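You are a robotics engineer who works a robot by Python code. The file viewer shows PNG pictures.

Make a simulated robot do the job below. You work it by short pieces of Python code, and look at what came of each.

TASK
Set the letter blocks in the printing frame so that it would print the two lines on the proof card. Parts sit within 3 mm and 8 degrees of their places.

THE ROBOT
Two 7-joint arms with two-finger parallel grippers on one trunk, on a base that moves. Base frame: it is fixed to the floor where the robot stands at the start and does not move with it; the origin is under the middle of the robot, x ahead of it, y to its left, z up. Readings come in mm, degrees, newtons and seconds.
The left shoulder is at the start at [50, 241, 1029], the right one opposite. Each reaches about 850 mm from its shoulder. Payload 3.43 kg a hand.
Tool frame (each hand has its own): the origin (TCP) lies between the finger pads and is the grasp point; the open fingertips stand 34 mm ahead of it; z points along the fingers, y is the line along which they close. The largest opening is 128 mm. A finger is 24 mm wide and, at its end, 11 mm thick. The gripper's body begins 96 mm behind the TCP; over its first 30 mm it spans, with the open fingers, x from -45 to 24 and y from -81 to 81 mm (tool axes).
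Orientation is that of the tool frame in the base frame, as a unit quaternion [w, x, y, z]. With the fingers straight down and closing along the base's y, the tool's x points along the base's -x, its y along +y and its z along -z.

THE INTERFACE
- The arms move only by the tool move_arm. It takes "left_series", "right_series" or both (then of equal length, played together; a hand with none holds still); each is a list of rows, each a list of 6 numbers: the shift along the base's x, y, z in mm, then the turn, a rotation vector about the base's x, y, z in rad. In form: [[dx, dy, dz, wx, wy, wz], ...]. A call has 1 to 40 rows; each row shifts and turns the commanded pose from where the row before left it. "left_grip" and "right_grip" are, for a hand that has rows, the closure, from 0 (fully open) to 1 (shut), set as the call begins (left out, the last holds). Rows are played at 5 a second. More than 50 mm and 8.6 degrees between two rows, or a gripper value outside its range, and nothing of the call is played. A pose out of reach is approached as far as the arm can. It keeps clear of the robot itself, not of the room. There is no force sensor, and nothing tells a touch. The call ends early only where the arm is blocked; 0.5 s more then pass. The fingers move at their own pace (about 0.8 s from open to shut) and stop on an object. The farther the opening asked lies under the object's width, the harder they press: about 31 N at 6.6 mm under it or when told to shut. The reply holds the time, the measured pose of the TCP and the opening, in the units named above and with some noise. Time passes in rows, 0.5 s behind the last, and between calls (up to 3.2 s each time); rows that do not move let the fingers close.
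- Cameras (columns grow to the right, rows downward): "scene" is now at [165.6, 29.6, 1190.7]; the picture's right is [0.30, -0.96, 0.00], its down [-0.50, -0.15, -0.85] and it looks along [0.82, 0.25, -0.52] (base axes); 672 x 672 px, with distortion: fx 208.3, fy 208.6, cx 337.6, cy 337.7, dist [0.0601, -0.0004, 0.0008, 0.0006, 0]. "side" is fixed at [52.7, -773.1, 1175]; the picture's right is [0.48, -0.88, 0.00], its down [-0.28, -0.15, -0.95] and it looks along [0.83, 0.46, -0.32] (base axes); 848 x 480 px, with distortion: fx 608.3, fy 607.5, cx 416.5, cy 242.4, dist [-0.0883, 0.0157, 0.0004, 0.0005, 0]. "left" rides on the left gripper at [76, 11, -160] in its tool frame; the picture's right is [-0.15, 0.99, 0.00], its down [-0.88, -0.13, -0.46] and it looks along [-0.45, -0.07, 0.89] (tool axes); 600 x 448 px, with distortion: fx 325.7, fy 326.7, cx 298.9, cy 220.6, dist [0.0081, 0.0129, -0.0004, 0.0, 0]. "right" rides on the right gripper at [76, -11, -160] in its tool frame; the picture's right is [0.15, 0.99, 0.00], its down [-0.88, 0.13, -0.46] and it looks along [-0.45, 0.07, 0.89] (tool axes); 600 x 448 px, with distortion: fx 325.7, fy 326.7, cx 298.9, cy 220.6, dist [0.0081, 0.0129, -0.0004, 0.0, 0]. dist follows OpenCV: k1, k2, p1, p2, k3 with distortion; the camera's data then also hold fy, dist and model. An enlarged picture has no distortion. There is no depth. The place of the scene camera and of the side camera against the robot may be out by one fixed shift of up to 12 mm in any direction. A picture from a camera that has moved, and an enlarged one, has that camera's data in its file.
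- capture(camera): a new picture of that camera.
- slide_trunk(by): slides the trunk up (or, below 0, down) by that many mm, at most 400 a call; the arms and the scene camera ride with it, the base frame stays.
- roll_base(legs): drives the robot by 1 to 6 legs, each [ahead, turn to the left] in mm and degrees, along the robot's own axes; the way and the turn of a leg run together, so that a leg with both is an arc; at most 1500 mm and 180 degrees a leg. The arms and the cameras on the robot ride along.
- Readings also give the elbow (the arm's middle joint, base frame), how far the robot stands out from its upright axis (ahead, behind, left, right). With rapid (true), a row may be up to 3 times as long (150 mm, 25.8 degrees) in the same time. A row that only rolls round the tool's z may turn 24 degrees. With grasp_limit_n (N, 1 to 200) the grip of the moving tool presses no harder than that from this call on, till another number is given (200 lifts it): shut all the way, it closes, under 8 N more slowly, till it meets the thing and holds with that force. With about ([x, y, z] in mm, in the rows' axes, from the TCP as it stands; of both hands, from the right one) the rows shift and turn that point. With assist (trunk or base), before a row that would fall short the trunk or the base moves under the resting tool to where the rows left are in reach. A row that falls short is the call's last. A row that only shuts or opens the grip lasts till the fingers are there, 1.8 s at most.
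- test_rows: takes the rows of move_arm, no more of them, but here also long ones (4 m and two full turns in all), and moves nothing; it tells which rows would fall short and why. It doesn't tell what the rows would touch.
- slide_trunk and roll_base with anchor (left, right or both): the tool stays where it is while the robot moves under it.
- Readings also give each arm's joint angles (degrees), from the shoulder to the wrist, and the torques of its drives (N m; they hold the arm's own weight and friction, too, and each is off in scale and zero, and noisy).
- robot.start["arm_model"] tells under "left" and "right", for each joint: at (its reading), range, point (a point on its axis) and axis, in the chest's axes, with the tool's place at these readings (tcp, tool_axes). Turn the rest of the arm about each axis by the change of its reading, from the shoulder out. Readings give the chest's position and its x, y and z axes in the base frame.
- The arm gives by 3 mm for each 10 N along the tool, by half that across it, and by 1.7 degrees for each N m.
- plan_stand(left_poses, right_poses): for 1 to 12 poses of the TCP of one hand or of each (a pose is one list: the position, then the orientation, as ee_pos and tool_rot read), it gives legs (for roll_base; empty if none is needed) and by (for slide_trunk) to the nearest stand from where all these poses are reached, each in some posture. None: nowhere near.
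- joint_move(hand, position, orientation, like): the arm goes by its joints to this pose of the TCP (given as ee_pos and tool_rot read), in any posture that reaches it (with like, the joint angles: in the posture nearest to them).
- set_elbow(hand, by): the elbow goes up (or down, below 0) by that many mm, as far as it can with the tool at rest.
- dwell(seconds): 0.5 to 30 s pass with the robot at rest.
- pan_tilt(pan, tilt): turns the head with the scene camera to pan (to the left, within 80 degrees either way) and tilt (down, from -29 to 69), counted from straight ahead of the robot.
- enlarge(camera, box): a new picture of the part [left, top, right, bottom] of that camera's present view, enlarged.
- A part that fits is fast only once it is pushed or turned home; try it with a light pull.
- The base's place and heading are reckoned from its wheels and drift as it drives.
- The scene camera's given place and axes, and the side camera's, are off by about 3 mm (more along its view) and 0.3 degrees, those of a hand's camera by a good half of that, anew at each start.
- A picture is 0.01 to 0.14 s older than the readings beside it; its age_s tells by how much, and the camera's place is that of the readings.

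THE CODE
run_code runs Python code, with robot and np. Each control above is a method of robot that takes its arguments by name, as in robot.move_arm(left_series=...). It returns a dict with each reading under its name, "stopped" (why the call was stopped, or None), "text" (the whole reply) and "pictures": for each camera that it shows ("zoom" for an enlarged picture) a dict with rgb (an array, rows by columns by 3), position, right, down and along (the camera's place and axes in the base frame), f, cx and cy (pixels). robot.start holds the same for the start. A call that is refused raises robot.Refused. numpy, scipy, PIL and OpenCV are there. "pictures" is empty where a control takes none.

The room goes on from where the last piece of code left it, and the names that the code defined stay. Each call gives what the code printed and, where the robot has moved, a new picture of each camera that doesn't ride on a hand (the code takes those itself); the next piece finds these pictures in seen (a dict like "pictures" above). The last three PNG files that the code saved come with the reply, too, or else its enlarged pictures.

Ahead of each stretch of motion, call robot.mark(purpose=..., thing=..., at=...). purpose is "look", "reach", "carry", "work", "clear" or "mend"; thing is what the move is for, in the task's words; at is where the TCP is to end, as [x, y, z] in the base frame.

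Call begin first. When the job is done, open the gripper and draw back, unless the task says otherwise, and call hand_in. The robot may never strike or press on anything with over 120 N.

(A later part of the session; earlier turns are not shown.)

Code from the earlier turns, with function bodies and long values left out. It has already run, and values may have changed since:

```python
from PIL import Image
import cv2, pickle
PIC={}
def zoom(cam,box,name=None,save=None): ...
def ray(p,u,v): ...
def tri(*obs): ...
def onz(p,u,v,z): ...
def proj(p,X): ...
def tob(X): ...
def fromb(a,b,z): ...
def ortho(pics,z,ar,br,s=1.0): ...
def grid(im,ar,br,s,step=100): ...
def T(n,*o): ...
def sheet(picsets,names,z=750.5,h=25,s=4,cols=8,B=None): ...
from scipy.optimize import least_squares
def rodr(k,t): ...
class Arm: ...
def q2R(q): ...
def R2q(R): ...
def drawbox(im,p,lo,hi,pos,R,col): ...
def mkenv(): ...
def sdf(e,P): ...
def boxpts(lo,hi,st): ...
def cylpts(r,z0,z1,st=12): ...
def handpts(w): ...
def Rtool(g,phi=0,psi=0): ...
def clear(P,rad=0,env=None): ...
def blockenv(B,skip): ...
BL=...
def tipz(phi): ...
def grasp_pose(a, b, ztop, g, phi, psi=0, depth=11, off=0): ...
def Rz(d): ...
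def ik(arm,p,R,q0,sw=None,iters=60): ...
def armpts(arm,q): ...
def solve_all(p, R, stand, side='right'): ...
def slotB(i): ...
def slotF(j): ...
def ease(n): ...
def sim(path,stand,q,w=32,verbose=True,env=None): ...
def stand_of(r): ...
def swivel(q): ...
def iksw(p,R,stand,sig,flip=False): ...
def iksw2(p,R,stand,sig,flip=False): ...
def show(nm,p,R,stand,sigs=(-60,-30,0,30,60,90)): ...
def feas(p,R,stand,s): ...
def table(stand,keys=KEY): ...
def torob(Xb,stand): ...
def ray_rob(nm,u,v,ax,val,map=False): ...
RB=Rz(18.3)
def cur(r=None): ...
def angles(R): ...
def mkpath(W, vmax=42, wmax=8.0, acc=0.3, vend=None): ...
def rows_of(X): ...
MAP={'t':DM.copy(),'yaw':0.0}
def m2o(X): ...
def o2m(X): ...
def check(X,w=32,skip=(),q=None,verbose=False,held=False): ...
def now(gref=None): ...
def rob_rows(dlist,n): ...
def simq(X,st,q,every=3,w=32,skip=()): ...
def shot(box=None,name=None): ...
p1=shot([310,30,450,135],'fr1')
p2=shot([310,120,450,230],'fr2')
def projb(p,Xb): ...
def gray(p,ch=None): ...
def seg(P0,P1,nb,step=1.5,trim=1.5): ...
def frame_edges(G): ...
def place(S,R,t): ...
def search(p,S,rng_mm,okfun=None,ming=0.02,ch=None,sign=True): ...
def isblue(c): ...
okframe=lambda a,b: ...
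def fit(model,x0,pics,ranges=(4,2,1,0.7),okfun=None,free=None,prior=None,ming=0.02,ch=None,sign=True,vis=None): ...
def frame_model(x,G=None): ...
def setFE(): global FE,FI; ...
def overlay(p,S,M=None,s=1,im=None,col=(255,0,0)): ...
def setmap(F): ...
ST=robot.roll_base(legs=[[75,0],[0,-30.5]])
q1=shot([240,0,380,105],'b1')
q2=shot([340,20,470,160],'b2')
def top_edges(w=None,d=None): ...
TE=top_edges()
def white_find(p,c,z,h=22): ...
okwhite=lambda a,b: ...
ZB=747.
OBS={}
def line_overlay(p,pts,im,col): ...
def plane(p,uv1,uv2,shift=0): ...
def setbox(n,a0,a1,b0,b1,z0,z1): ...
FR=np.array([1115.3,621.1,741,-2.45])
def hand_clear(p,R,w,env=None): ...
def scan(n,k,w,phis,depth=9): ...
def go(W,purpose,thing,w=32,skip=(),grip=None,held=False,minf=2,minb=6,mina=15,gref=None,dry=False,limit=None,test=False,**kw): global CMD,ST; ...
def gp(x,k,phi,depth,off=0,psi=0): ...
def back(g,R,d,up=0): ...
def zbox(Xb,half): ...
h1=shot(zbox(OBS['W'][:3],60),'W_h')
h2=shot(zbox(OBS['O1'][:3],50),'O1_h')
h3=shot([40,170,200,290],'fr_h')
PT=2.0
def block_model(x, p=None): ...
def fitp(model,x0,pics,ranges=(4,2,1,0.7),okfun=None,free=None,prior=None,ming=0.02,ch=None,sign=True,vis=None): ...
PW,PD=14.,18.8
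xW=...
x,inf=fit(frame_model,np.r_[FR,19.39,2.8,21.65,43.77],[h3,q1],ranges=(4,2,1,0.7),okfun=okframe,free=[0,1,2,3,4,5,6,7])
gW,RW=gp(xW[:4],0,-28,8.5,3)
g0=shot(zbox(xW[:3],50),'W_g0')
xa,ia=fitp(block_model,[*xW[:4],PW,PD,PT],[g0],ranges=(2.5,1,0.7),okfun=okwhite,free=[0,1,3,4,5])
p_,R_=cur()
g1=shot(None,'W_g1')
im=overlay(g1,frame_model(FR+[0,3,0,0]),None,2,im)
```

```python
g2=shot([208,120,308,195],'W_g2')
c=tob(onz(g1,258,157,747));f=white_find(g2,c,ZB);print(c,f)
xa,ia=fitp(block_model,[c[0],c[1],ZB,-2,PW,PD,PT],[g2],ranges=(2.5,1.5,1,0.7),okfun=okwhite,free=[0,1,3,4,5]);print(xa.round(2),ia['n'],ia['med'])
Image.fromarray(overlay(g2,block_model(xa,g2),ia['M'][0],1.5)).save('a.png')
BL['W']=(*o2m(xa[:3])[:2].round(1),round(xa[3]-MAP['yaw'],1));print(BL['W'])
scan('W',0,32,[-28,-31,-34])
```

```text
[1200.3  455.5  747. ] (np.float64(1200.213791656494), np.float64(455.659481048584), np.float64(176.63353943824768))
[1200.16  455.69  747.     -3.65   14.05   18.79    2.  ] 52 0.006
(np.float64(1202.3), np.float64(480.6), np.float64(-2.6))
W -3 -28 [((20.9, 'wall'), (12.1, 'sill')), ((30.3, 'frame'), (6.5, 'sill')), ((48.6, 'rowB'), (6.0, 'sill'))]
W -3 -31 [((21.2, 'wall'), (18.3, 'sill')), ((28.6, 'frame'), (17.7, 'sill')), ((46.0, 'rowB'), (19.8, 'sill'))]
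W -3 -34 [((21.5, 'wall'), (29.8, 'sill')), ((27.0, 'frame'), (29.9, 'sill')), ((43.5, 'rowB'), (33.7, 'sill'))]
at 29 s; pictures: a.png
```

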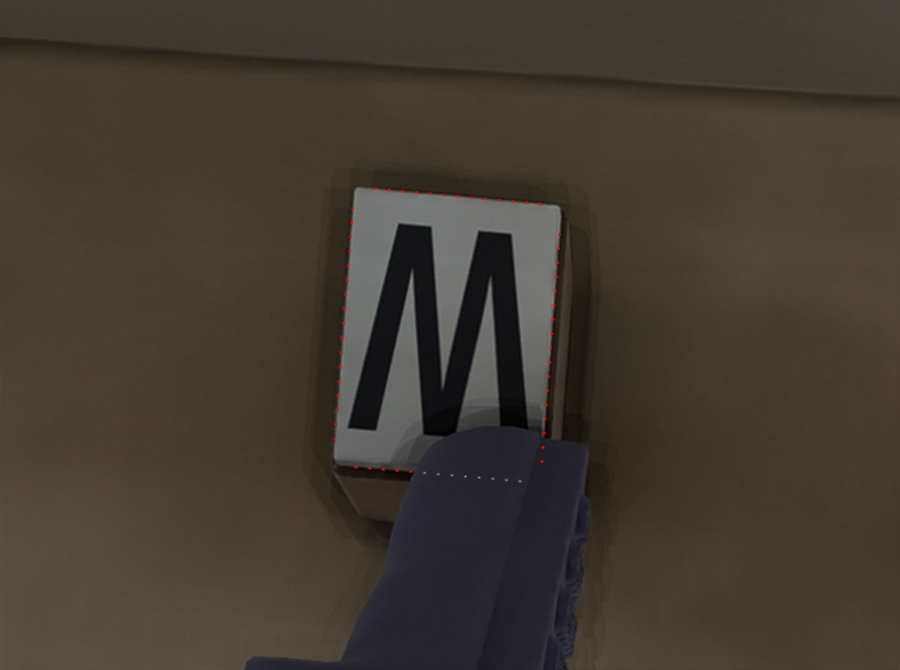

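```python
def camRt(p): return RB@np.array(p['position'],float),RB@np.stack([p['right'],p['down'],p['along']],1)
for k in ['rh2','fr1','rh3','b1','W_h','W_h0','O1_h','W_g0','W_g1','W_g2']:
    p=PIC[k];c,Rc=camRt(p);t,R=cur(p['ST']);print(k,(R.T@(c-t)).round(2),(R.T@Rc)[:,2].round(4),(R.T@Rc)[:,0].round(4),c.round(2))
for i in range(4): print(camRt(shot())[0].round(2))
```

```text
rh2 [  77.38  -11.78 -158.05] [-0.4513  0.0682  0.8898] [ 0.1451  0.9894 -0.0022] [1018.29  765.34 1214.1 ]
fr1 [  77.38  -11.78 -158.05] [-0.4513  0.0682  0.8898] [ 0.1451  0.9894 -0.0022] [1018.29  765.34 1214.1 ]
rh3 [  76.43  -10.6  -159.35] [-0.4505  0.0656  0.8903] [0.1462 0.9892 0.001 ] [1079.49  499.72 1214.9 ]
b1 [  76.43  -10.6  -159.35] [-0.4505  0.0656  0.8903] [0.1462 0.9892 0.001 ] [1079.49  499.72 1214.9 ]
W_h [  76.24  -12.86 -160.24] [-0.4502  0.0669  0.8905] [1.475e-01 9.890e-01 1.000e-04] [1137.5   440.55  985.1 ]
W_h0 [  76.24  -12.86 -160.24] [-0.4502  0.0669  0.8905] [1.475e-01 9.890e-01 1.000e-04] [1137.5   440.55  985.1 ]
O1_h [  76.24  -12.86 -160.24] [-0.4502  0.0669  0.8905] [1.475e-01 9.890e-01 1.000e-04] [1137.5   440.55  985.1 ]
W_g0 [  76.09  -10.17 -161.79] [-0.4516  0.0658  0.8897] [1.458e-01 9.893e-01 9.000e-04] [1158.38  443.98  947.3 ]
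W_g1 [  76.09  -10.17 -161.79] [-0.4516  0.0658  0.8897] [1.458e-01 9.893e-01 9.000e-04] [1158.38  443.98  947.3 ]
W_g2 [  76.09  -10.17 -161.79] [-0.4516  0.0658  0.8897] [1.458e-01 9.893e-01 9.000e-04] [1158.38  443.98  947.3 ]
[1158.38  443.98  947.3 ]
[1158.38  443.98  947.3 ]
[1158.38  443.98  947.3 ]
[1158.38  443.98  947.3 ]
at 29 s; pictures: none, as the robot has not moved
```

```python
g3=shot(zbox(OBS['O1'][:3],50),'O1_g');g4=shot([20,205,180,325],'fr_g')
for p in (h2,g3):
    xa_,ia=fitp(block_model,[1140.8,311,ZB,45,PW,PD,PT],[p],ranges=(2.5,1.5,1,0.7),okfun=okwhite,free=[0,1,3,4,5]);print(xa_.round(2),ia['n'],ia['med'])
for p in (h3,g4):
    x,inf=fit(frame_model,np.r_[FR+[0,3,0,0],19.39,2.8,21.0,43.77],[p],ranges=(3,2,1,0.7),okfun=okframe,free=[0,1,3,5,6]);print(x.round(2),inf['n'],inf['med'],frame_model(x)[:1,:2].round(2))
for k in ['rh0','rh1']:
    print(k,camRt(PIC[k])[0])
print(robot.start['pictures'].keys())
```

```text
[1140.76  311.05  747.     45.01   14.09   18.84    2.  ] 60 0.005
[1141.39  310.53  747.     45.15   14.08   18.89    2.  ] 60 0.003
[ 1.11569e+03  6.24370e+02  7.41000e+02 -2.60000e+00  1.93900e+01
  7.40000e-01  2.08100e+01  4.37700e+01] 145 0.074 [[1125.55  526.5 ]]
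[ 1.11606e+03  6.23740e+02  7.41000e+02 -2.46000e+00  1.93900e+01
  7.00000e-01  2.01500e+01  4.37700e+01] 82 0.044 [[1126.15  525.92]]
rh0 [ 405.00384554 -277.78046205 1260.1       ]
rh1 [ 813.17697896  776.60801624 1258.8       ]
dict_keys(['scene', 'right', 'left', 'side'])
at 29 s; pictures: 099_zoom.png, 100_zoom.png
```

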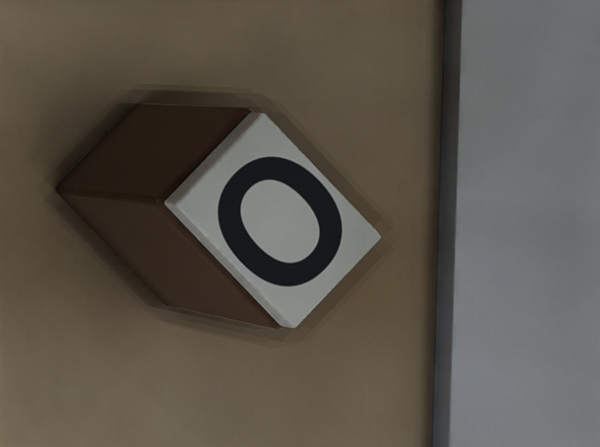

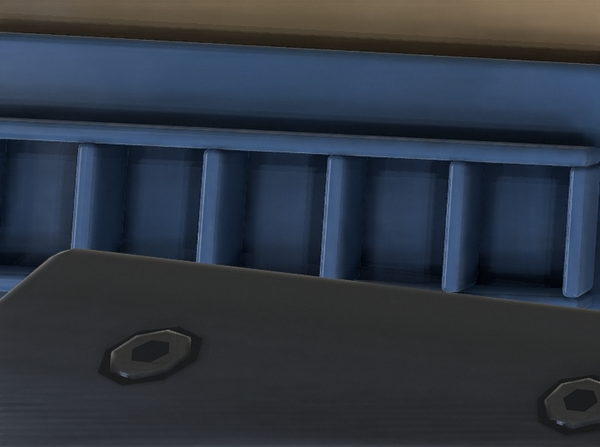

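```python
CP=np.array([76.,-11,-160]);_al=np.array([-0.4507,0.0670,0.8902]);_al/=np.linalg.norm(_al);_ri=np.array([0.1465,0.9892,0]);_ri-=_al*(_ri@_al);_ri/=np.linalg.norm(_ri)
CR=np.stack([_ri,np.cross(_al,_ri),_al],1)
def pose_of(p):
    c,Rc=camRt(p);U,_,V=np.linalg.svd(Rc);R=U@V@CR.T;return c-R@CP,R
def cur(r=None):
    if r is not None: return RB@np.array(r['right_ee_pos']),RB@q2R(r['right_tool_rot'])
    return pose_of(robot.capture(camera='right')['pictures']['right'])
print(now(0).round(2),gW.round(2))
xW=np.array([1200.0,455.9,747,-3.7])
gW,RW2=gp(xW,0,-32,8.5,3)
x0=now(0)
X=go([back(x0,Rtool(*x0[3:]),16)+[0,2,0,0,0,0],back(gW,RW2,26)],'mend','letter block W',w=32,skip=[],vmax=22,acc=0.5,minf=-3)
h=shot(zbox(xW[:3],50),'W_h2')
xa,ia=fitp(block_model,[*xW,PW,PD,PT],[h],ranges=(2.5,1,0.7),okfun=okwhite,free=[0,1,3,4,5]);print(xa.round(2),ia['n'],ia['med'])
Image.fromarray(overlay(h,block_model(xa,h),ia['M'][0],1)).save('a.png')
```

```text
[ 1.16592e+03  4.31890e+02  7.70400e+02 -6.73000e+00 -2.82900e+01
 -4.00000e-02] [1165.68  429.42  768.52   -6.82  -28.      0.  ]
rows 4 fingers (-0.9, 'W', 0) body (19.0, 'sill', 4) arm (89.5, 'card', 4)  q [  76.   95. -122.   92. -139.   37.   97.] sig 53
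t 30.0 err [ 0.45 -0.11 -0.64  0.2   0.04 -0.11] w 32.0 q [75.5, 95.3, -121.7, 92.0, -139.3, 37.1, 97.6] sig 53 stopped None []
[1200.7   455.87  747.     -3.57   14.05   18.8     2.  ] 60 0.005
at 30 s; pictures: scene, side, a.png
```

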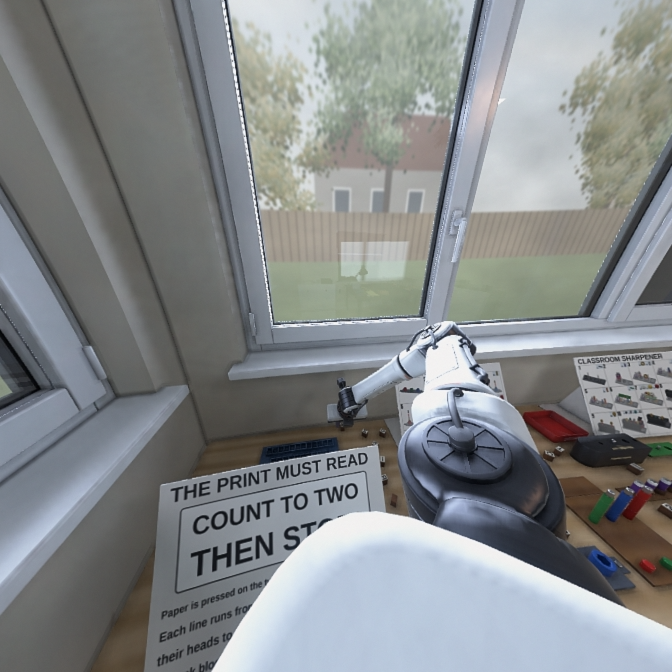

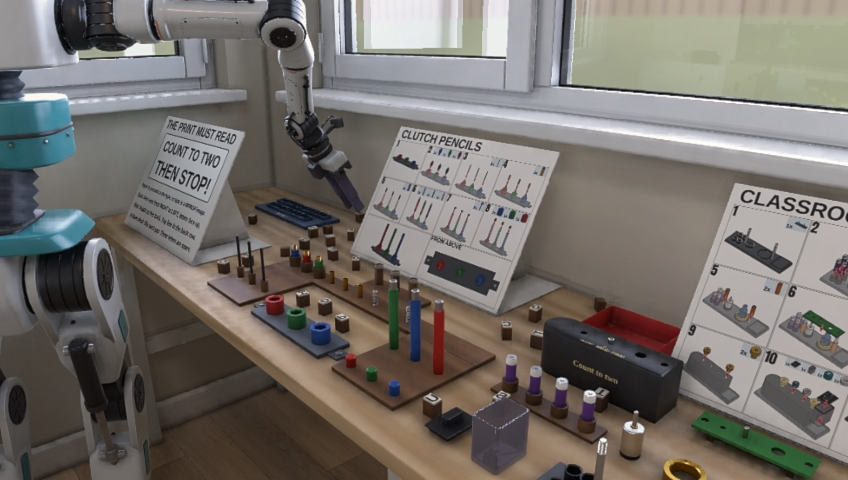

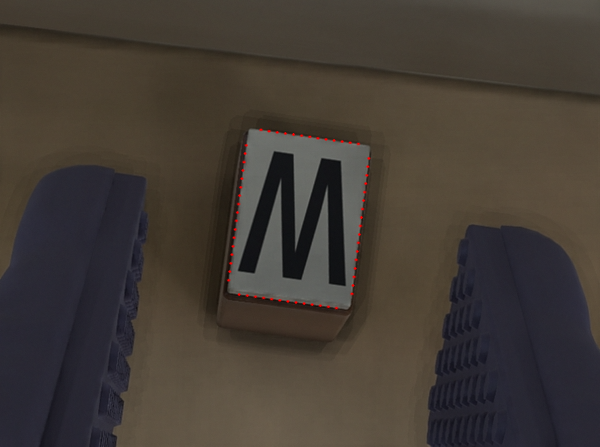

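```python
xW=xa[:4].copy();gW,RW2=gp(xW,0,-32,9.5,3)
X=go([gW],'reach','letter block W',w=32,skip=['W'],vmax=15,acc=0.5)
def meas_block(x,half=50,free=[0,1,3],rg=(2.5,1,0.7),name=None):
    p=shot(zbox(x[:3],half),name)
    xa,ia=fitp(block_model,[*x[:4],PW,PD,PT],[p],ranges=rg,okfun=okwhite,free=free);t,R=pose_of(p)
    print('block',xa.round(2),ia['n'],ia['med'],'in tool',(R.T@(xa[:3]-t)).round(2))
    return xa,ia,p
PW,PD=14.06,18.82
xa,ia,h=meas_block(xW)
def close():
    global ST
    ST=robot.move_arm(right_series=[[0]*6],right_grip=1.0);print('closed, width',ST['right_gripper_width'])
ims=[overlay(h,block_model(xa,h),ia['M'][0],1)[:447]]
if ia['n']>40 and np.linalg.norm(xa[:2]-xW[:2])<2:
    close();xa,ia,h=meas_block(xa,name='W_c');ims.append(h['rgb'][:447])
Image.fromarray(np.hstack(ims)).save('a.png')
```

```text
rows 4 fingers (17.8, 'wall', 4) body (19.0, 'sill', 0) arm (89.9, 'card', 0)  q [  74.   90. -124.   85. -139.   32.  101.] sig 48
t 31.0 err [ 0.97 -1.73 -1.28  0.09  0.07 -0.22] w 32.0 q [73.0, 90.0, -124.0, 84.9, -138.8, 31.9, 100.8] sig 47 stopped None []
block [1200.53  454.05  747.     -3.62   14.06   18.82    2.  ] 60 0.049 in tool [ 2.23  0.1  22.66]
closed, width 13.9
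block [1200.69  453.7   747.     -3.29   14.06   18.82    2.  ] 52 0.072 in tool [ 2.57  0.11 22.87]
at 32 s; pictures: scene, side, a.png
```

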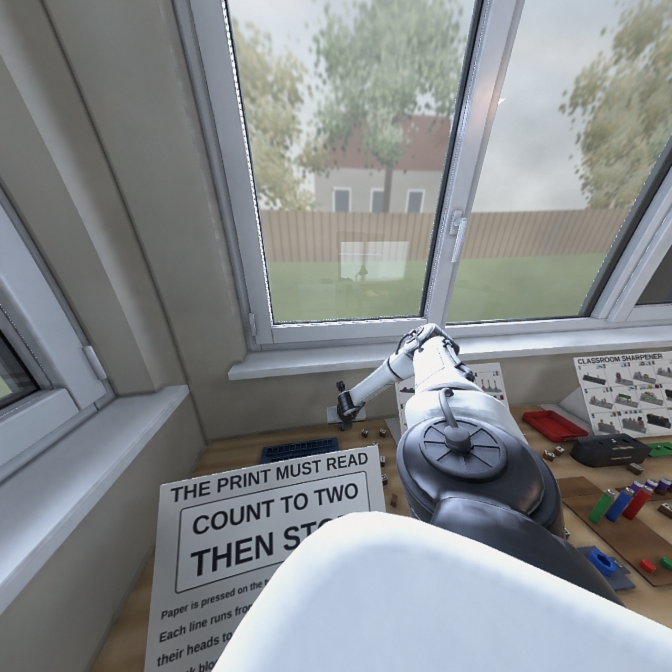

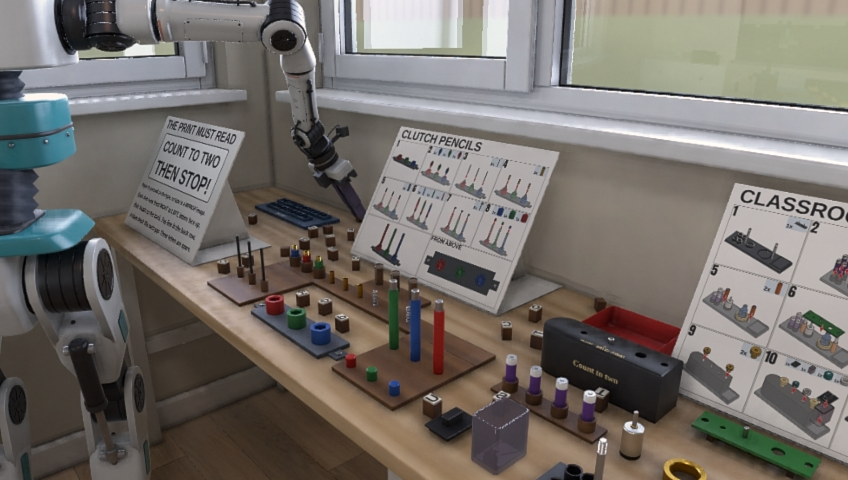

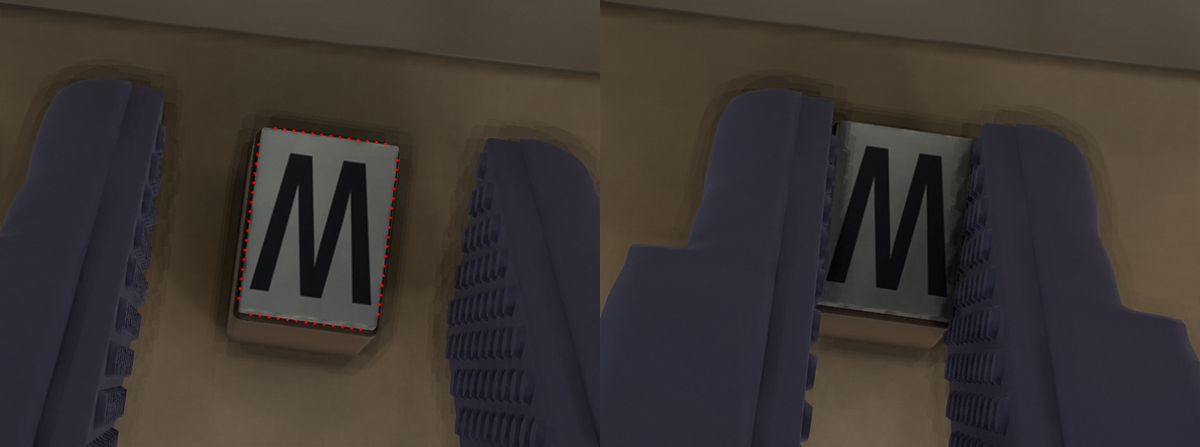

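```python
HIST=[];CMD=None
def go(W,purpose,thing,w=32,skip=(),grip=None,held=False,minf=2,minb=6,mina=15,gref=None,dry=False,limit=None,x0=None,quiet=False,**kw):
    global ST,CMD
    x0=now(W[0][3] if gref is None else gref) if x0 is None else x0
    X=mkpath([x0]+[list(v) for v in W],**kw)
    o=check(X,w,skip,held=held)
    if dry: return X
    assert o[0][0]>=minf and o[1][0]>=minb and o[2][0]>=mina,'clearance'
    rows=rows_of(X); assert len(rows)<=40
    robot.mark(purpose=purpose,thing=thing,at=[float(v) for v in (RB.T@X[-1,:3]).round(1)])
    a={} if grip is None else {'right_grip':float(np.clip(1-grip/128,0,1))}
    if limit: a['grasp_limit_n']=limit
    ST=robot.move_arm(right_series=rows,**a)
    if CMD is None: CMD=x0.copy()
    CMD=CMD+X[-1]-X[0]
    xn=now(X[-1,3]);e=xn-X[-1];ec=xn-CMD;ec[3]=(ec[3]+180)%360-180;HIST.append((ST['t'],CMD.copy(),xn,cur(ST)[0]))
    print('t',ST['t'],'err',e.round(2),'vsCMD',ec.round(1),'w',ST['right_gripper_width'],'q',np.round(ST['right_joint angles']),'sig',round(swivel(np.array(ST['right_joint angles']))),ST['stopped'] or '',[l for l in ST['text'].split('\n') if 'short' in l or 'block' in l] or '')
    return X
np.set_printoptions(suppress=True,linewidth=200)
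x0=now(0);R0_=Rtool(*x0[3:]);inh=R0_.T@(xa[:3]-x0[:3]);print(inh)
gS=np.r_[np.array([1005,535,747-0.3])-Rtool(85,x0[4])@inh,85,x0[4],x0[5]]
Wp=[back(x0,R0_,35),[1090,478,820,30,-32,0],gS+[0,0,22,0,0,0],gS]
X=go(Wp,'carry','letter block W',w=14,skip=['W'],held=True,dry=True,gref=0,vend=0.12)
o=check(X[2:-2],14,['W'],held=True)
```

```text
[ 2.56923957  0.11386546 22.87248084]
rows 19 fingers (17.5, 'wall', 0) body (18.2, 'sill', 2) arm (61.2, 'card', 7) ('held', (12.9, 'wall', 0)) q [  23.  100.  -90.   99. -155.  -15.   42.] sig 29
rows 15 fingers (29.0, 'wall', 0) body (18.2, 'sill', 0) arm (61.2, 'card', 5) ('held', (24.5, 'wall', 0)) q [  22.  101.  -88.  101. -157.  -15.   44.] sig 29
at 32 s; pictures: none, as the robot has not moved
```

```python
gS=np.r_[np.array([1022,530,747-0.3])-Rtool(-88,x0[4])@inh,-88,x0[4],x0[5]]
Wp=[back(x0,R0_,35),[1110,490,815,-40,-32,0],gS+[8,0,20,4,0,0],gS]
X=go(Wp,'carry','letter block W',w=14,skip=['W'],held=True,dry=True,gref=0,vend=0.12)
o=check(X,14,['W'],held=True,verbose=True)
print(robot.test_rows(right_series=rows_of(X))['text'])
```

```text
rows 18 fingers (17.2, 'frame', 16) body (18.5, 'sill', 1) arm (66.6, 'card', 18) ('held', (12.9, 'wall', 0)) q [  73.   66. -114.   84. -100.   81.  171.] sig 62
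0 [1186.  455.  765.   -3.  -32.   -0.] (17.5, 'wall') (20.0, 'sill') (92.5, 'card') [  73.   90. -124.   85. -139.   32.  101.] sig 47 0
1 [1183.  455.  770.   -3.  -32.   -0.] (20.5, 'wall') (18.5, 'sill') (92.1, 'card') [  74.   91. -123.   86. -139.   33.  100.] sig 48 0
2 [1175.  455.  786.   -3.  -32.   -0.] (29.1, 'wall') (18.5, 'sill') (91.2, 'card') [  75.   95. -122.   91. -139.   36.   97.] sig 52 0
3 [1154.  460.  802.   -6.  -32.   -0.] (36.4, 'frame') (25.9, 'sill') (82.3, 'card') [  76.   98. -120.   98. -140.   43.   99.] sig 56 0
4 [1141.  466.  809.  -14.  -32.   -0.] (37.4, 'rowB') (30.4, 'sill') (78.6, 'card') [  78.   97. -119.  101. -139.   51.  107.] sig 59 0
5 [1132.  473.  812.  -21.  -32.   -0.] (38.3, 'rowB') (34.6, 'sill') (77.6, 'card') [  79.   94. -119.  102. -137.   58.  114.] sig 61 0
6 [1124.  480.  814.  -29.  -32.   -0.] (38.8, 'rowB') (39.1, 'sill') (78.2, 'card') [  79.   92. -118.  101. -134.   64.  120.] sig 62 0
7 [1115.  487.  815.  -37.  -32.   -0.] (39.0, 'rowB') (45.5, 'sill') (79.1, 'card') [  80.   89. -118.  101. -131.   69.  127.] sig 63 0
8 [1103.  495.  815.  -44.  -32.   -0.] (38.6, 'rowB') (55.7, 'sill') (78.0, 'card') [  80.   85. -117.  100. -127.   74.  134.] sig 64 0
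9 [1089.  507.  813.  -52.  -32.   -0.] (38.5, 'rowF') (67.4, 'sill') (76.9, 'card') [  80.   81. -117.   98. -122.   77.  141.] sig 65 0
10 [1075.  519.  810.  -60.  -32.   -0.] (33.5, 'rowF') (75.5, 'card') (76.1, 'card') [  80.   78. -116.   96. -117.   80.  148.] sig 65 0
11 [1063.  529.  805.  -66.  -32.   -0.] (28.9, 'rowF') (75.3, 'card') (75.4, 'card') [  79.   74. -116.   93. -113.   82.  154.] sig 65 0
12 [1052.  537.  800.  -72.  -32.   -0.] (24.2, 'rowF') (75.5, 'card') (74.7, 'card') [  78.   72. -115.   91. -109.   83.  159.] sig 65 0
13 [1043.  542.  794.  -77.  -32.   -0.] (23.4, 'rowF') (75.9, 'card') (73.7, 'card') [  77.   70. -115.   89. -106.   83.  162.] sig 64 0
14 [1035.  544.  789.  -81.  -32.   -0.] (22.2, 'frame') (73.2, 'cardfin') (72.8, 'card') [  76.   69. -114.   88. -104.   83.  166.] sig 64 0
15 [1029.  544.  784.  -84.  -32.   -0.] (20.3, 'frame') (69.0, 'cardfin') (71.9, 'card') [  75.   68. -114.   87. -102.   83.  168.] sig 64 0
16 [1025.  544.  774.  -86.  -32.   -0.] (17.2, 'frame') (64.0, 'cardfin') (69.1, 'card') [  74.   67. -114.   85. -101.   82.  170.] sig 63 0
17 [1022.  544.  767.  -88.  -32.   -0.] (18.1, 'frame') (60.8, 'cardfin') (67.4, 'card') [  73.   66. -114.   84. -100.   81.  170.] sig 62 0
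18 [1022.  544.  765.  -88.  -32.   -0.] (18.8, 'frame') (59.7, 'cardfin') (66.6, 'card') [  73.   66. -114.   84. -100.   81.  171.] sig 62 0
rows 18 fingers (17.2, 'frame', 16) body (18.5, 'sill', 1) arm (66.6, 'card', 18) ('held', (12.9, 'wall', 0)) q [  73.   66. -114.   84. -100.   81.  171.] sig 62
every row is in reach
at 32 s; pictures: scene, side
```

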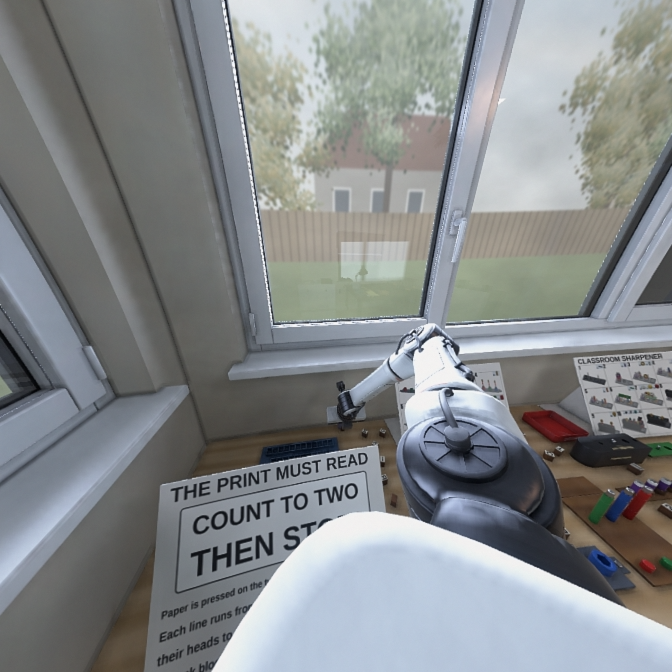

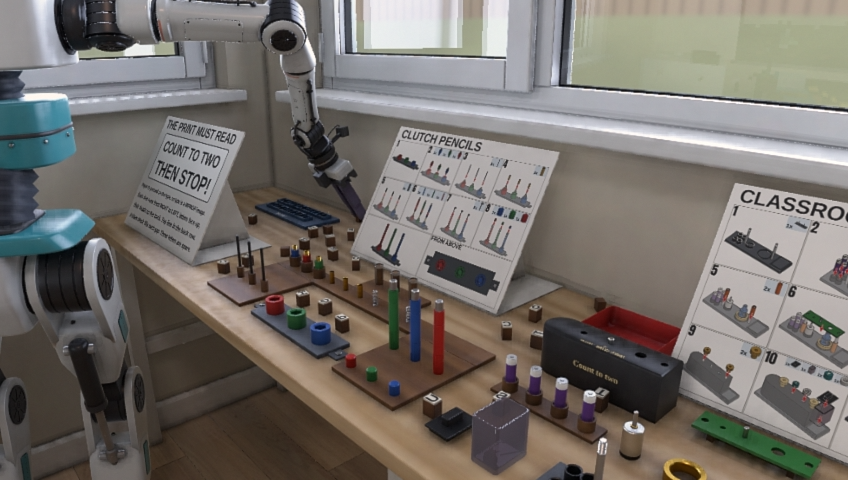

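```python
gS=np.r_[np.array([1025,525,747-0.3])-Rtool(-65,x0[4])@inh,-65,x0[4],x0[5]]
Wp=[back(x0,R0_,35),[1110,488,812,-32,-32,0],gS+[8,0,20,3,0,0],gS]
X=go(Wp,'carry','letter block W',w=14,skip=['W'],held=True,gref=0,vend=0.12)
t,R=cur();xa2,ia,h=meas_block(np.r_[t+R@inh,-65],name='W_s')
Image.fromarray(h['rgb']).save('a.png')
```

```text
rows 15 fingers (15.3, 'frame', 15) body (18.1, 'sill', 2) arm (27.5, 'card', 15) ('held', (12.9, 'wall', 0)) q [  74.   70. -118.   96. -115.   79.  163.] sig 62
t 35.1 err [ 0.14  3.81 -0.29  0.11 -0.07  0.12] vsCMD [ 0.1  3.8 -0.3  0.1 -0.1  0.1] w 13.9 q [  73.   70. -116.   97. -115.   79.  163.] sig 63  
block [1025.71  529.12  746.42  -65.23   14.06   18.82    2.  ] 58 0.076 in tool [ 2.52 -0.55 22.84]
at 35 s; pictures: scene, side, a.png
```

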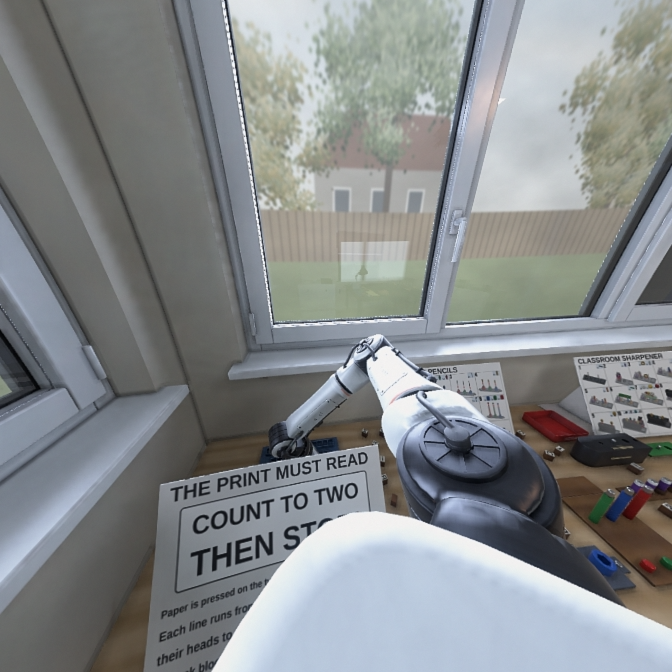

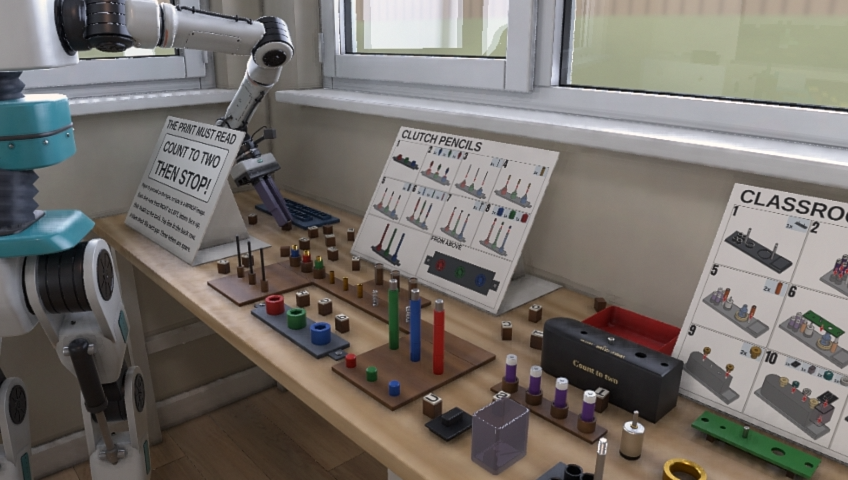

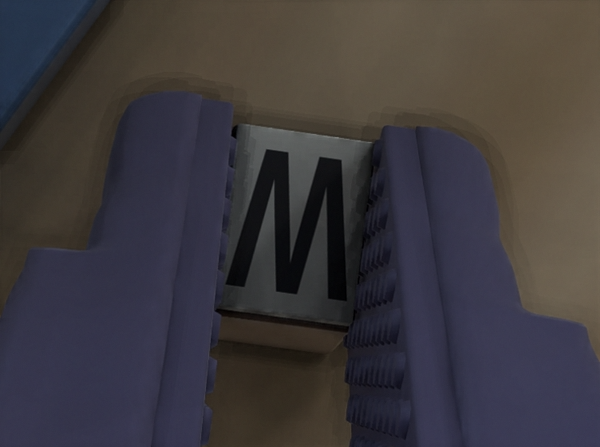

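```python
def release(w,thing):
    global ST
    robot.mark(purpose='clear',thing=thing,at=[float(v) for v in ST['right_ee_pos']])
    ST=robot.move_arm(right_series=[[0]*6],right_grip=float(1-w/128));print('opened',ST['right_gripper_width'])
release(34,'letter block W')
xa3,ia,h=meas_block(np.r_[xa2[:4]],name='W_r',free=[0,1,2,3])
xW=np.r_[xa3[:2],747,xa3[3]+180];BL['W']=(*o2m(xW[:3])[:2].round(1),round(xW[3]-MAP['yaw'],1))
gW,RW=gp(xW,-90,0,11,0)
x0=now(-65)
X=go([x0+[0,-3,22,3,2,0],gW+[0,0,32,-25,-8,0],gW+[0,0,32,0,0,0]],'reach','letter block W',w=34,skip=[],gref=-65,x0=x0)
xa4,ia4,h4=meas_block(xW,name='W_h4',rg=(4,2.5,1,0.7))
Image.fromarray(np.hstack([h['rgb'][:447],overlay(h4,block_model(xa4,h4),ia4['M'][0],1)[:447]])).save('a.png')
```

```text
opened 34.2
block [1025.92  529.11  744.81  -65.01   14.06   18.82    2.  ] 60 0.012 in tool [ 1.75 -0.63 24.25]
rows 16 fingers (7.6, 'frame', 0) body (22.1, 'card', 3) arm (26.6, 'card', 1)  q [  79.   95. -113.  102.  -97.   57.   43.] sig 66
t 39.4 err [-0.72 -1.99  0.   -0.35  0.22 -0.02] vsCMD [-0.5  1.9 -0.3 -0.2  0.2  0.1] w 34.2 q [  73.   96. -108.  102.  -96.   56.   43.] sig 65  
block [1025.16  526.88  747.    115.02   14.06   18.82    2.  ] 60 0.018 in tool [ 0.08  0.18 55.  ]
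at 39 s; pictures: scene, side, a.png
```

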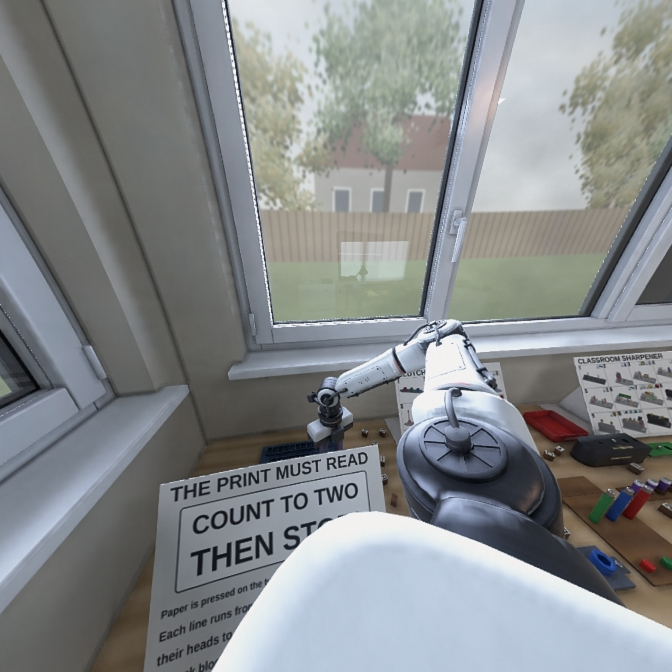

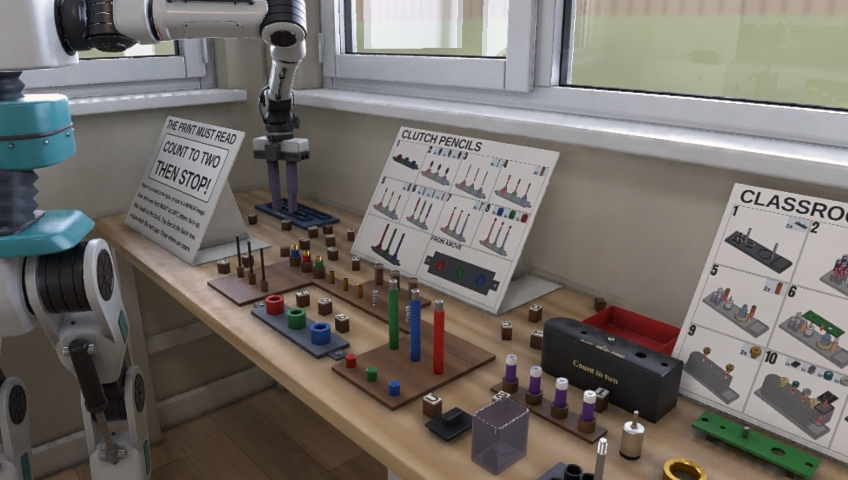

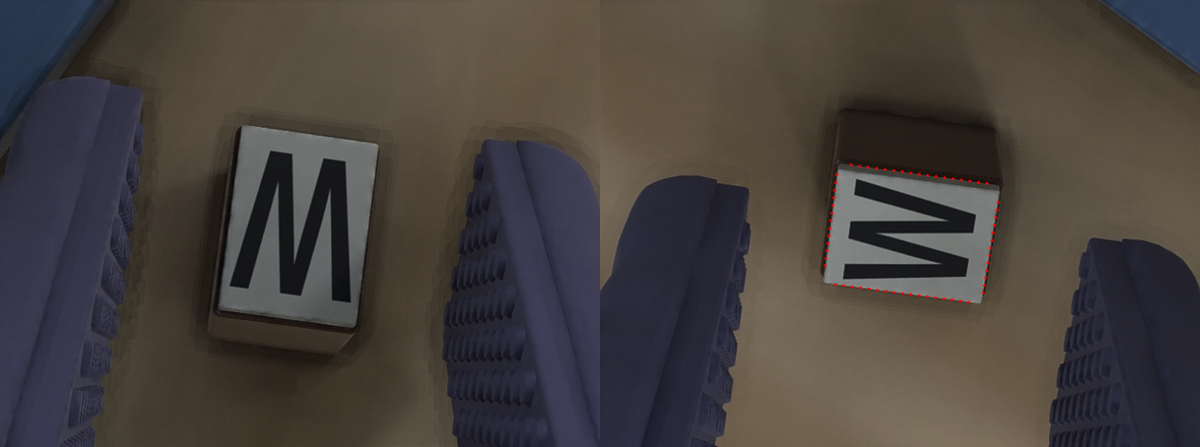

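```python
def body_model(x,p,tops=False):
    # x: a,b,ztop(plate),yaw, bw,bd, total height, plate thickness ; silhouette edges of the wooden body
    w,d,H,t=x[4:8];c=Rz(x[3]).T@(RB@p['position']-x[:3]);S=[];n=9
    def e(P0,P1,nb):
        P0=np.array(P0,float);P1=np.array(P1,float);tt=np.linspace(0.15,0.85,n)[:,None];dd=(P1-P0)/np.linalg.norm(P1-P0)
        S.append(np.hstack([P0+(P1-P0)*tt,np.tile(dd,(n,1)),np.tile(nb,(n,1))]))
    key=p.setdefault('face%d'%round(x[0]/20),{})
    for ax,sg in ((0,1),(0,-1),(1,1),(1,-1)):
        hf=(d/2,w/2);key.setdefault((ax,sg),sg*c[ax]>hf[ax])
        if key[(ax,sg)] or tops:
            z=-H if key[(ax,sg)] else -t
            P=np.zeros(3);P[ax]=sg*hf[ax];P[2]=z;D=np.zeros(3);D[1-ax]=hf[1-ax];nb=np.zeros(3);nb[ax]=sg;e(P-D,P+D,nb)
    for sa in (1,-1):
        for sb in (1,-1):
            if key[(0,sa)]!=key[(1,sb)]:
                nb=(0,sb,0) if key[(0,sa)] else (sa,0,0)
                e((sa*d/2,sb*w/2,-t),(sa*d/2,sb*w/2,-H),nb)
    return place(np.vstack(S),Rz(x[3]),x[:3])
ims=[]
for p,x0_ in [(h2,[1140.76,311.05,747,45]),(g3,[1141.39,310.53,747,45.1]),(h4,xa4[:4])]:
    xp,ia=fitp(block_model,[*x0_,PW,PD,PT],[p],ranges=(1,0.7),okfun=okwhite,free=[0,1,2,3])
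    xb,ib=fitp(body_model,[*xp[:4],15.3,20,24,2],[p],ranges=(1.2,0.8,0.6),free=[4,5,6],sign=False,ming=0.01)
    print(xp.round(2),ia['med'],xb.round(2),ib['n'],ib['med']);ims.append(overlay(p,body_model(xb,p),ib['M'][0],1)[:447])
Image.fromarray(np.hstack(ims)).save('a.png')
Image.fromarray(cv2.resize(g4['rgb'][100:330,300:600],None,fx=4,fy=4,interpolation=cv2.INTER_CUBIC)).save('b.png')
f5=shot([400,60,560,180],'fr5');Image.fromarray(cv2.resize(f5['rgb'],None,fx=1.5,fy=1.5)).save('c.png')
```

```text
[1140.75  311.24  747.36   45.01   14.06   18.82    2.  ] 0.006 [1140.75  311.24  747.36   45.01   14.43   19.35   24.24    2.  ] 36 0.032
[1141.43  310.86  747.49   45.15   14.06   18.82    2.  ] 0.008 [1141.43  310.86  747.49   45.15   14.56   19.06   24.14    2.  ] 35 0.035
[1024.99  526.78  746.47  115.02   14.06   18.82    2.  ] 0.006 [1024.99  526.78  746.47  115.02   16.99   18.66   19.91    2.  ] 34 0.03
at 39 s; pictures: a.png, b.png, c.png
```

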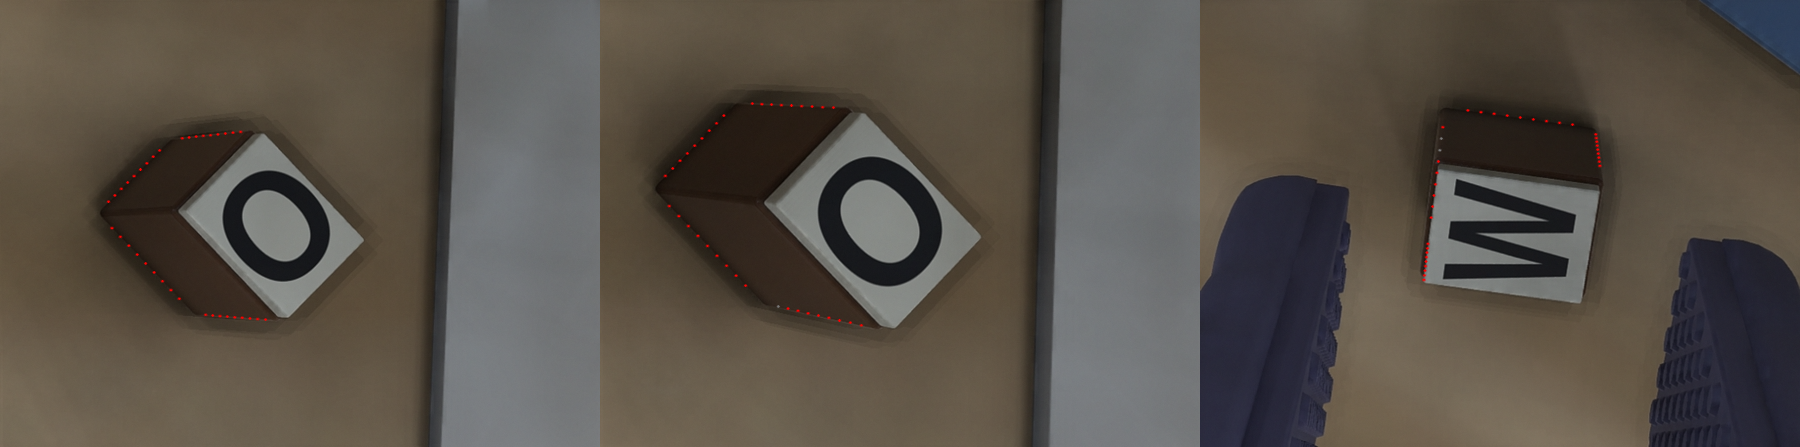

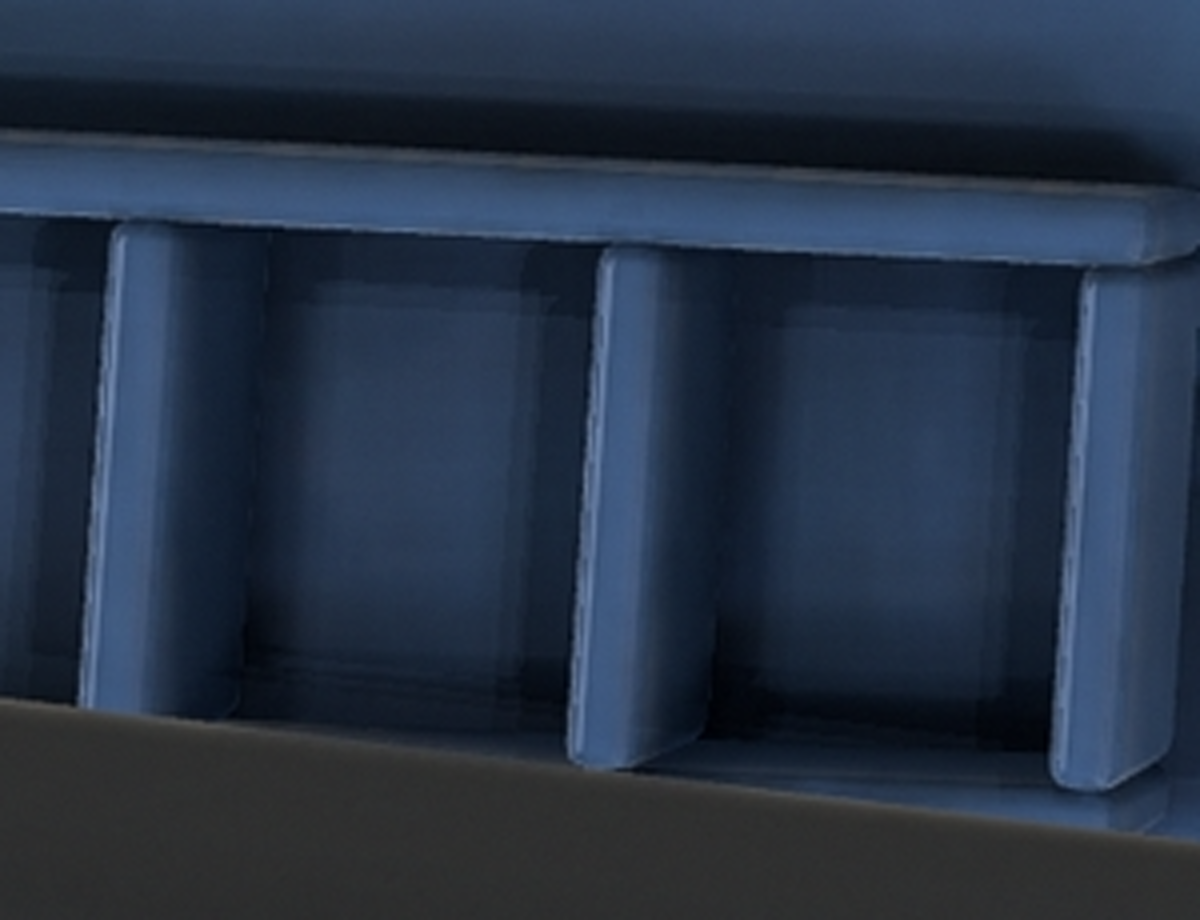

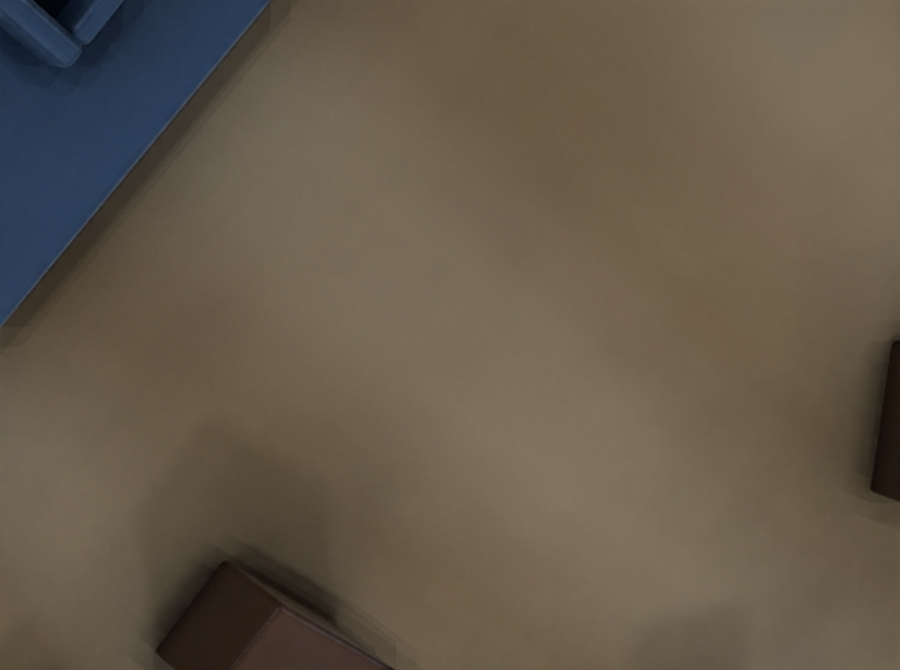

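```python
def in_tool(p,u,v,z=None,y=None):
    o,d=ray(p,u,v);t,R=pose_of(p);o=R.T@(RB@o-t);d=R.T@(RB@d)
    return (o+d*((z-o[2])/d[2] if z is not None else (y-o[1])/d[1])).round(2)
ft=shot([300,165,380,250],'ft');Image.fromarray(cv2.resize(ft['rgb'],None,fx=2,fy=2,interpolation=cv2.INTER_CUBIC)).save('a.png')
for u,v in [(451,130),(411,330),(129,81)]: print(in_tool(g0,u,v,z=34))
FG=dict(pitch=19.4,wall=3.0,depth=21.4,gap=43.8)
def frame_edges2(G):
    S=[];pt,w,d=G['pitch'],G['wall'],G['depth'];h=(pt-w)/2;L=lambda P0,P1,nb,n: np.hstack([np.array(P0,float)+(np.array(P1,float)-P0)*np.linspace(0.18,0.82,n)[:,None],np.tile((np.array(P1,float)-P0)/np.linalg.norm(np.array(P1,float)-P0),(n,1)),np.tile(nb,(n,1))])
    for u0,n in ((G['gap']/2,12),(-G['gap']/2,10)):
        for i in range(n):
            v=(i-(n-1)/2)*pt
            for s in (1,-1):
                S+=[L((u0-d/2,v+s*h,0),(u0+d/2,v+s*h,0),(0,s,0),7),L((u0+s*d/2,v-h,0),(u0+s*d/2,v+h,0),(s,0,0),4),L((u0+s*(d/2+w),v-pt/2,0),(u0+s*(d/2+w),v+pt/2,0),(-s,0,0),4)]
        for s in (1,-1): S.append(L((u0-d/2,s*(n*pt+w)/2,0),(u0+d/2,s*(n*pt+w)/2,0),(0,-s,0),7))
    return np.vstack(S)
FE2=frame_edges2(FG);RR=0.6
def frame_model2(x,p=None):
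    S=place(FE2 if len(x)==4 else frame_edges2(dict(pitch=x[4],wall=x[5],depth=x[6],gap=x[7])),Rz(x[3]),x[:3])
    if p is not None:
        v=RB@p['position']-S[:,:3];tn=np.maximum((v*S[:,6:]).sum(1)/v[:,2],0);S[:,:3]+=S[:,6:]*(RR*(1+tn-np.sqrt(1+tn*tn)))[:,None]
    return S
FILLED={}
def slot_xy(F,row,i): return np.array(F[:3])+Rz(F[3])@np.array([FG['gap']/2*(1 if row=='B' else -1),(i-(5.5 if row=='B' else 4.5))*FG['pitch'],0])
def visframe(p,S):
    c=RB@p['position'];v=c-S[:,:3];return (v*S[:,6:]).sum(1)/v[:,2]>-0.03
okframe2=lambda a,b: isblue(a)&(b[:,2]>1.25*b[:,0])&(b[:,1]>1.08*b[:,0])
for nm,ps,F0 in [('far',[p1,p2],[1115.9,620.9,741,-2.57]),('near',[h3],[1115.7,623.6,741,-2.55]),('near2',[g4],[1116.2,623.2,741,-2.5])]:
    x,inf=fitp(frame_model2,[*F0,19.4,3,21.4,43.8],ps,ranges=(1.5,1,0.6),okfun=okframe2,free=[0,1,2,3,5,6,7],vis=visframe);print(nm,x.round(2),inf['n'],inf['med'])
Image.fromarray(overlay(g4,frame_model2(x,g4),inf['M'][0],2)).save('b.png')
```

```text
[10.09 16.8  34.  ]
[-13.39  16.75  34.  ]
[ 10.45 -17.18  34.  ]
far [1115.72  621.04  741.51   -2.57   19.4     3.13   21.28   43.79] 373 0.034
near [1115.4   623.8   740.12   -2.58   19.4     3.16   21.24   43.69] 125 0.014
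near2 [1116.72  624.17  740.41   -2.47   19.4     0.85   18.43   44.04] 55 0.012
at 39 s; pictures: a.png, b.png
```

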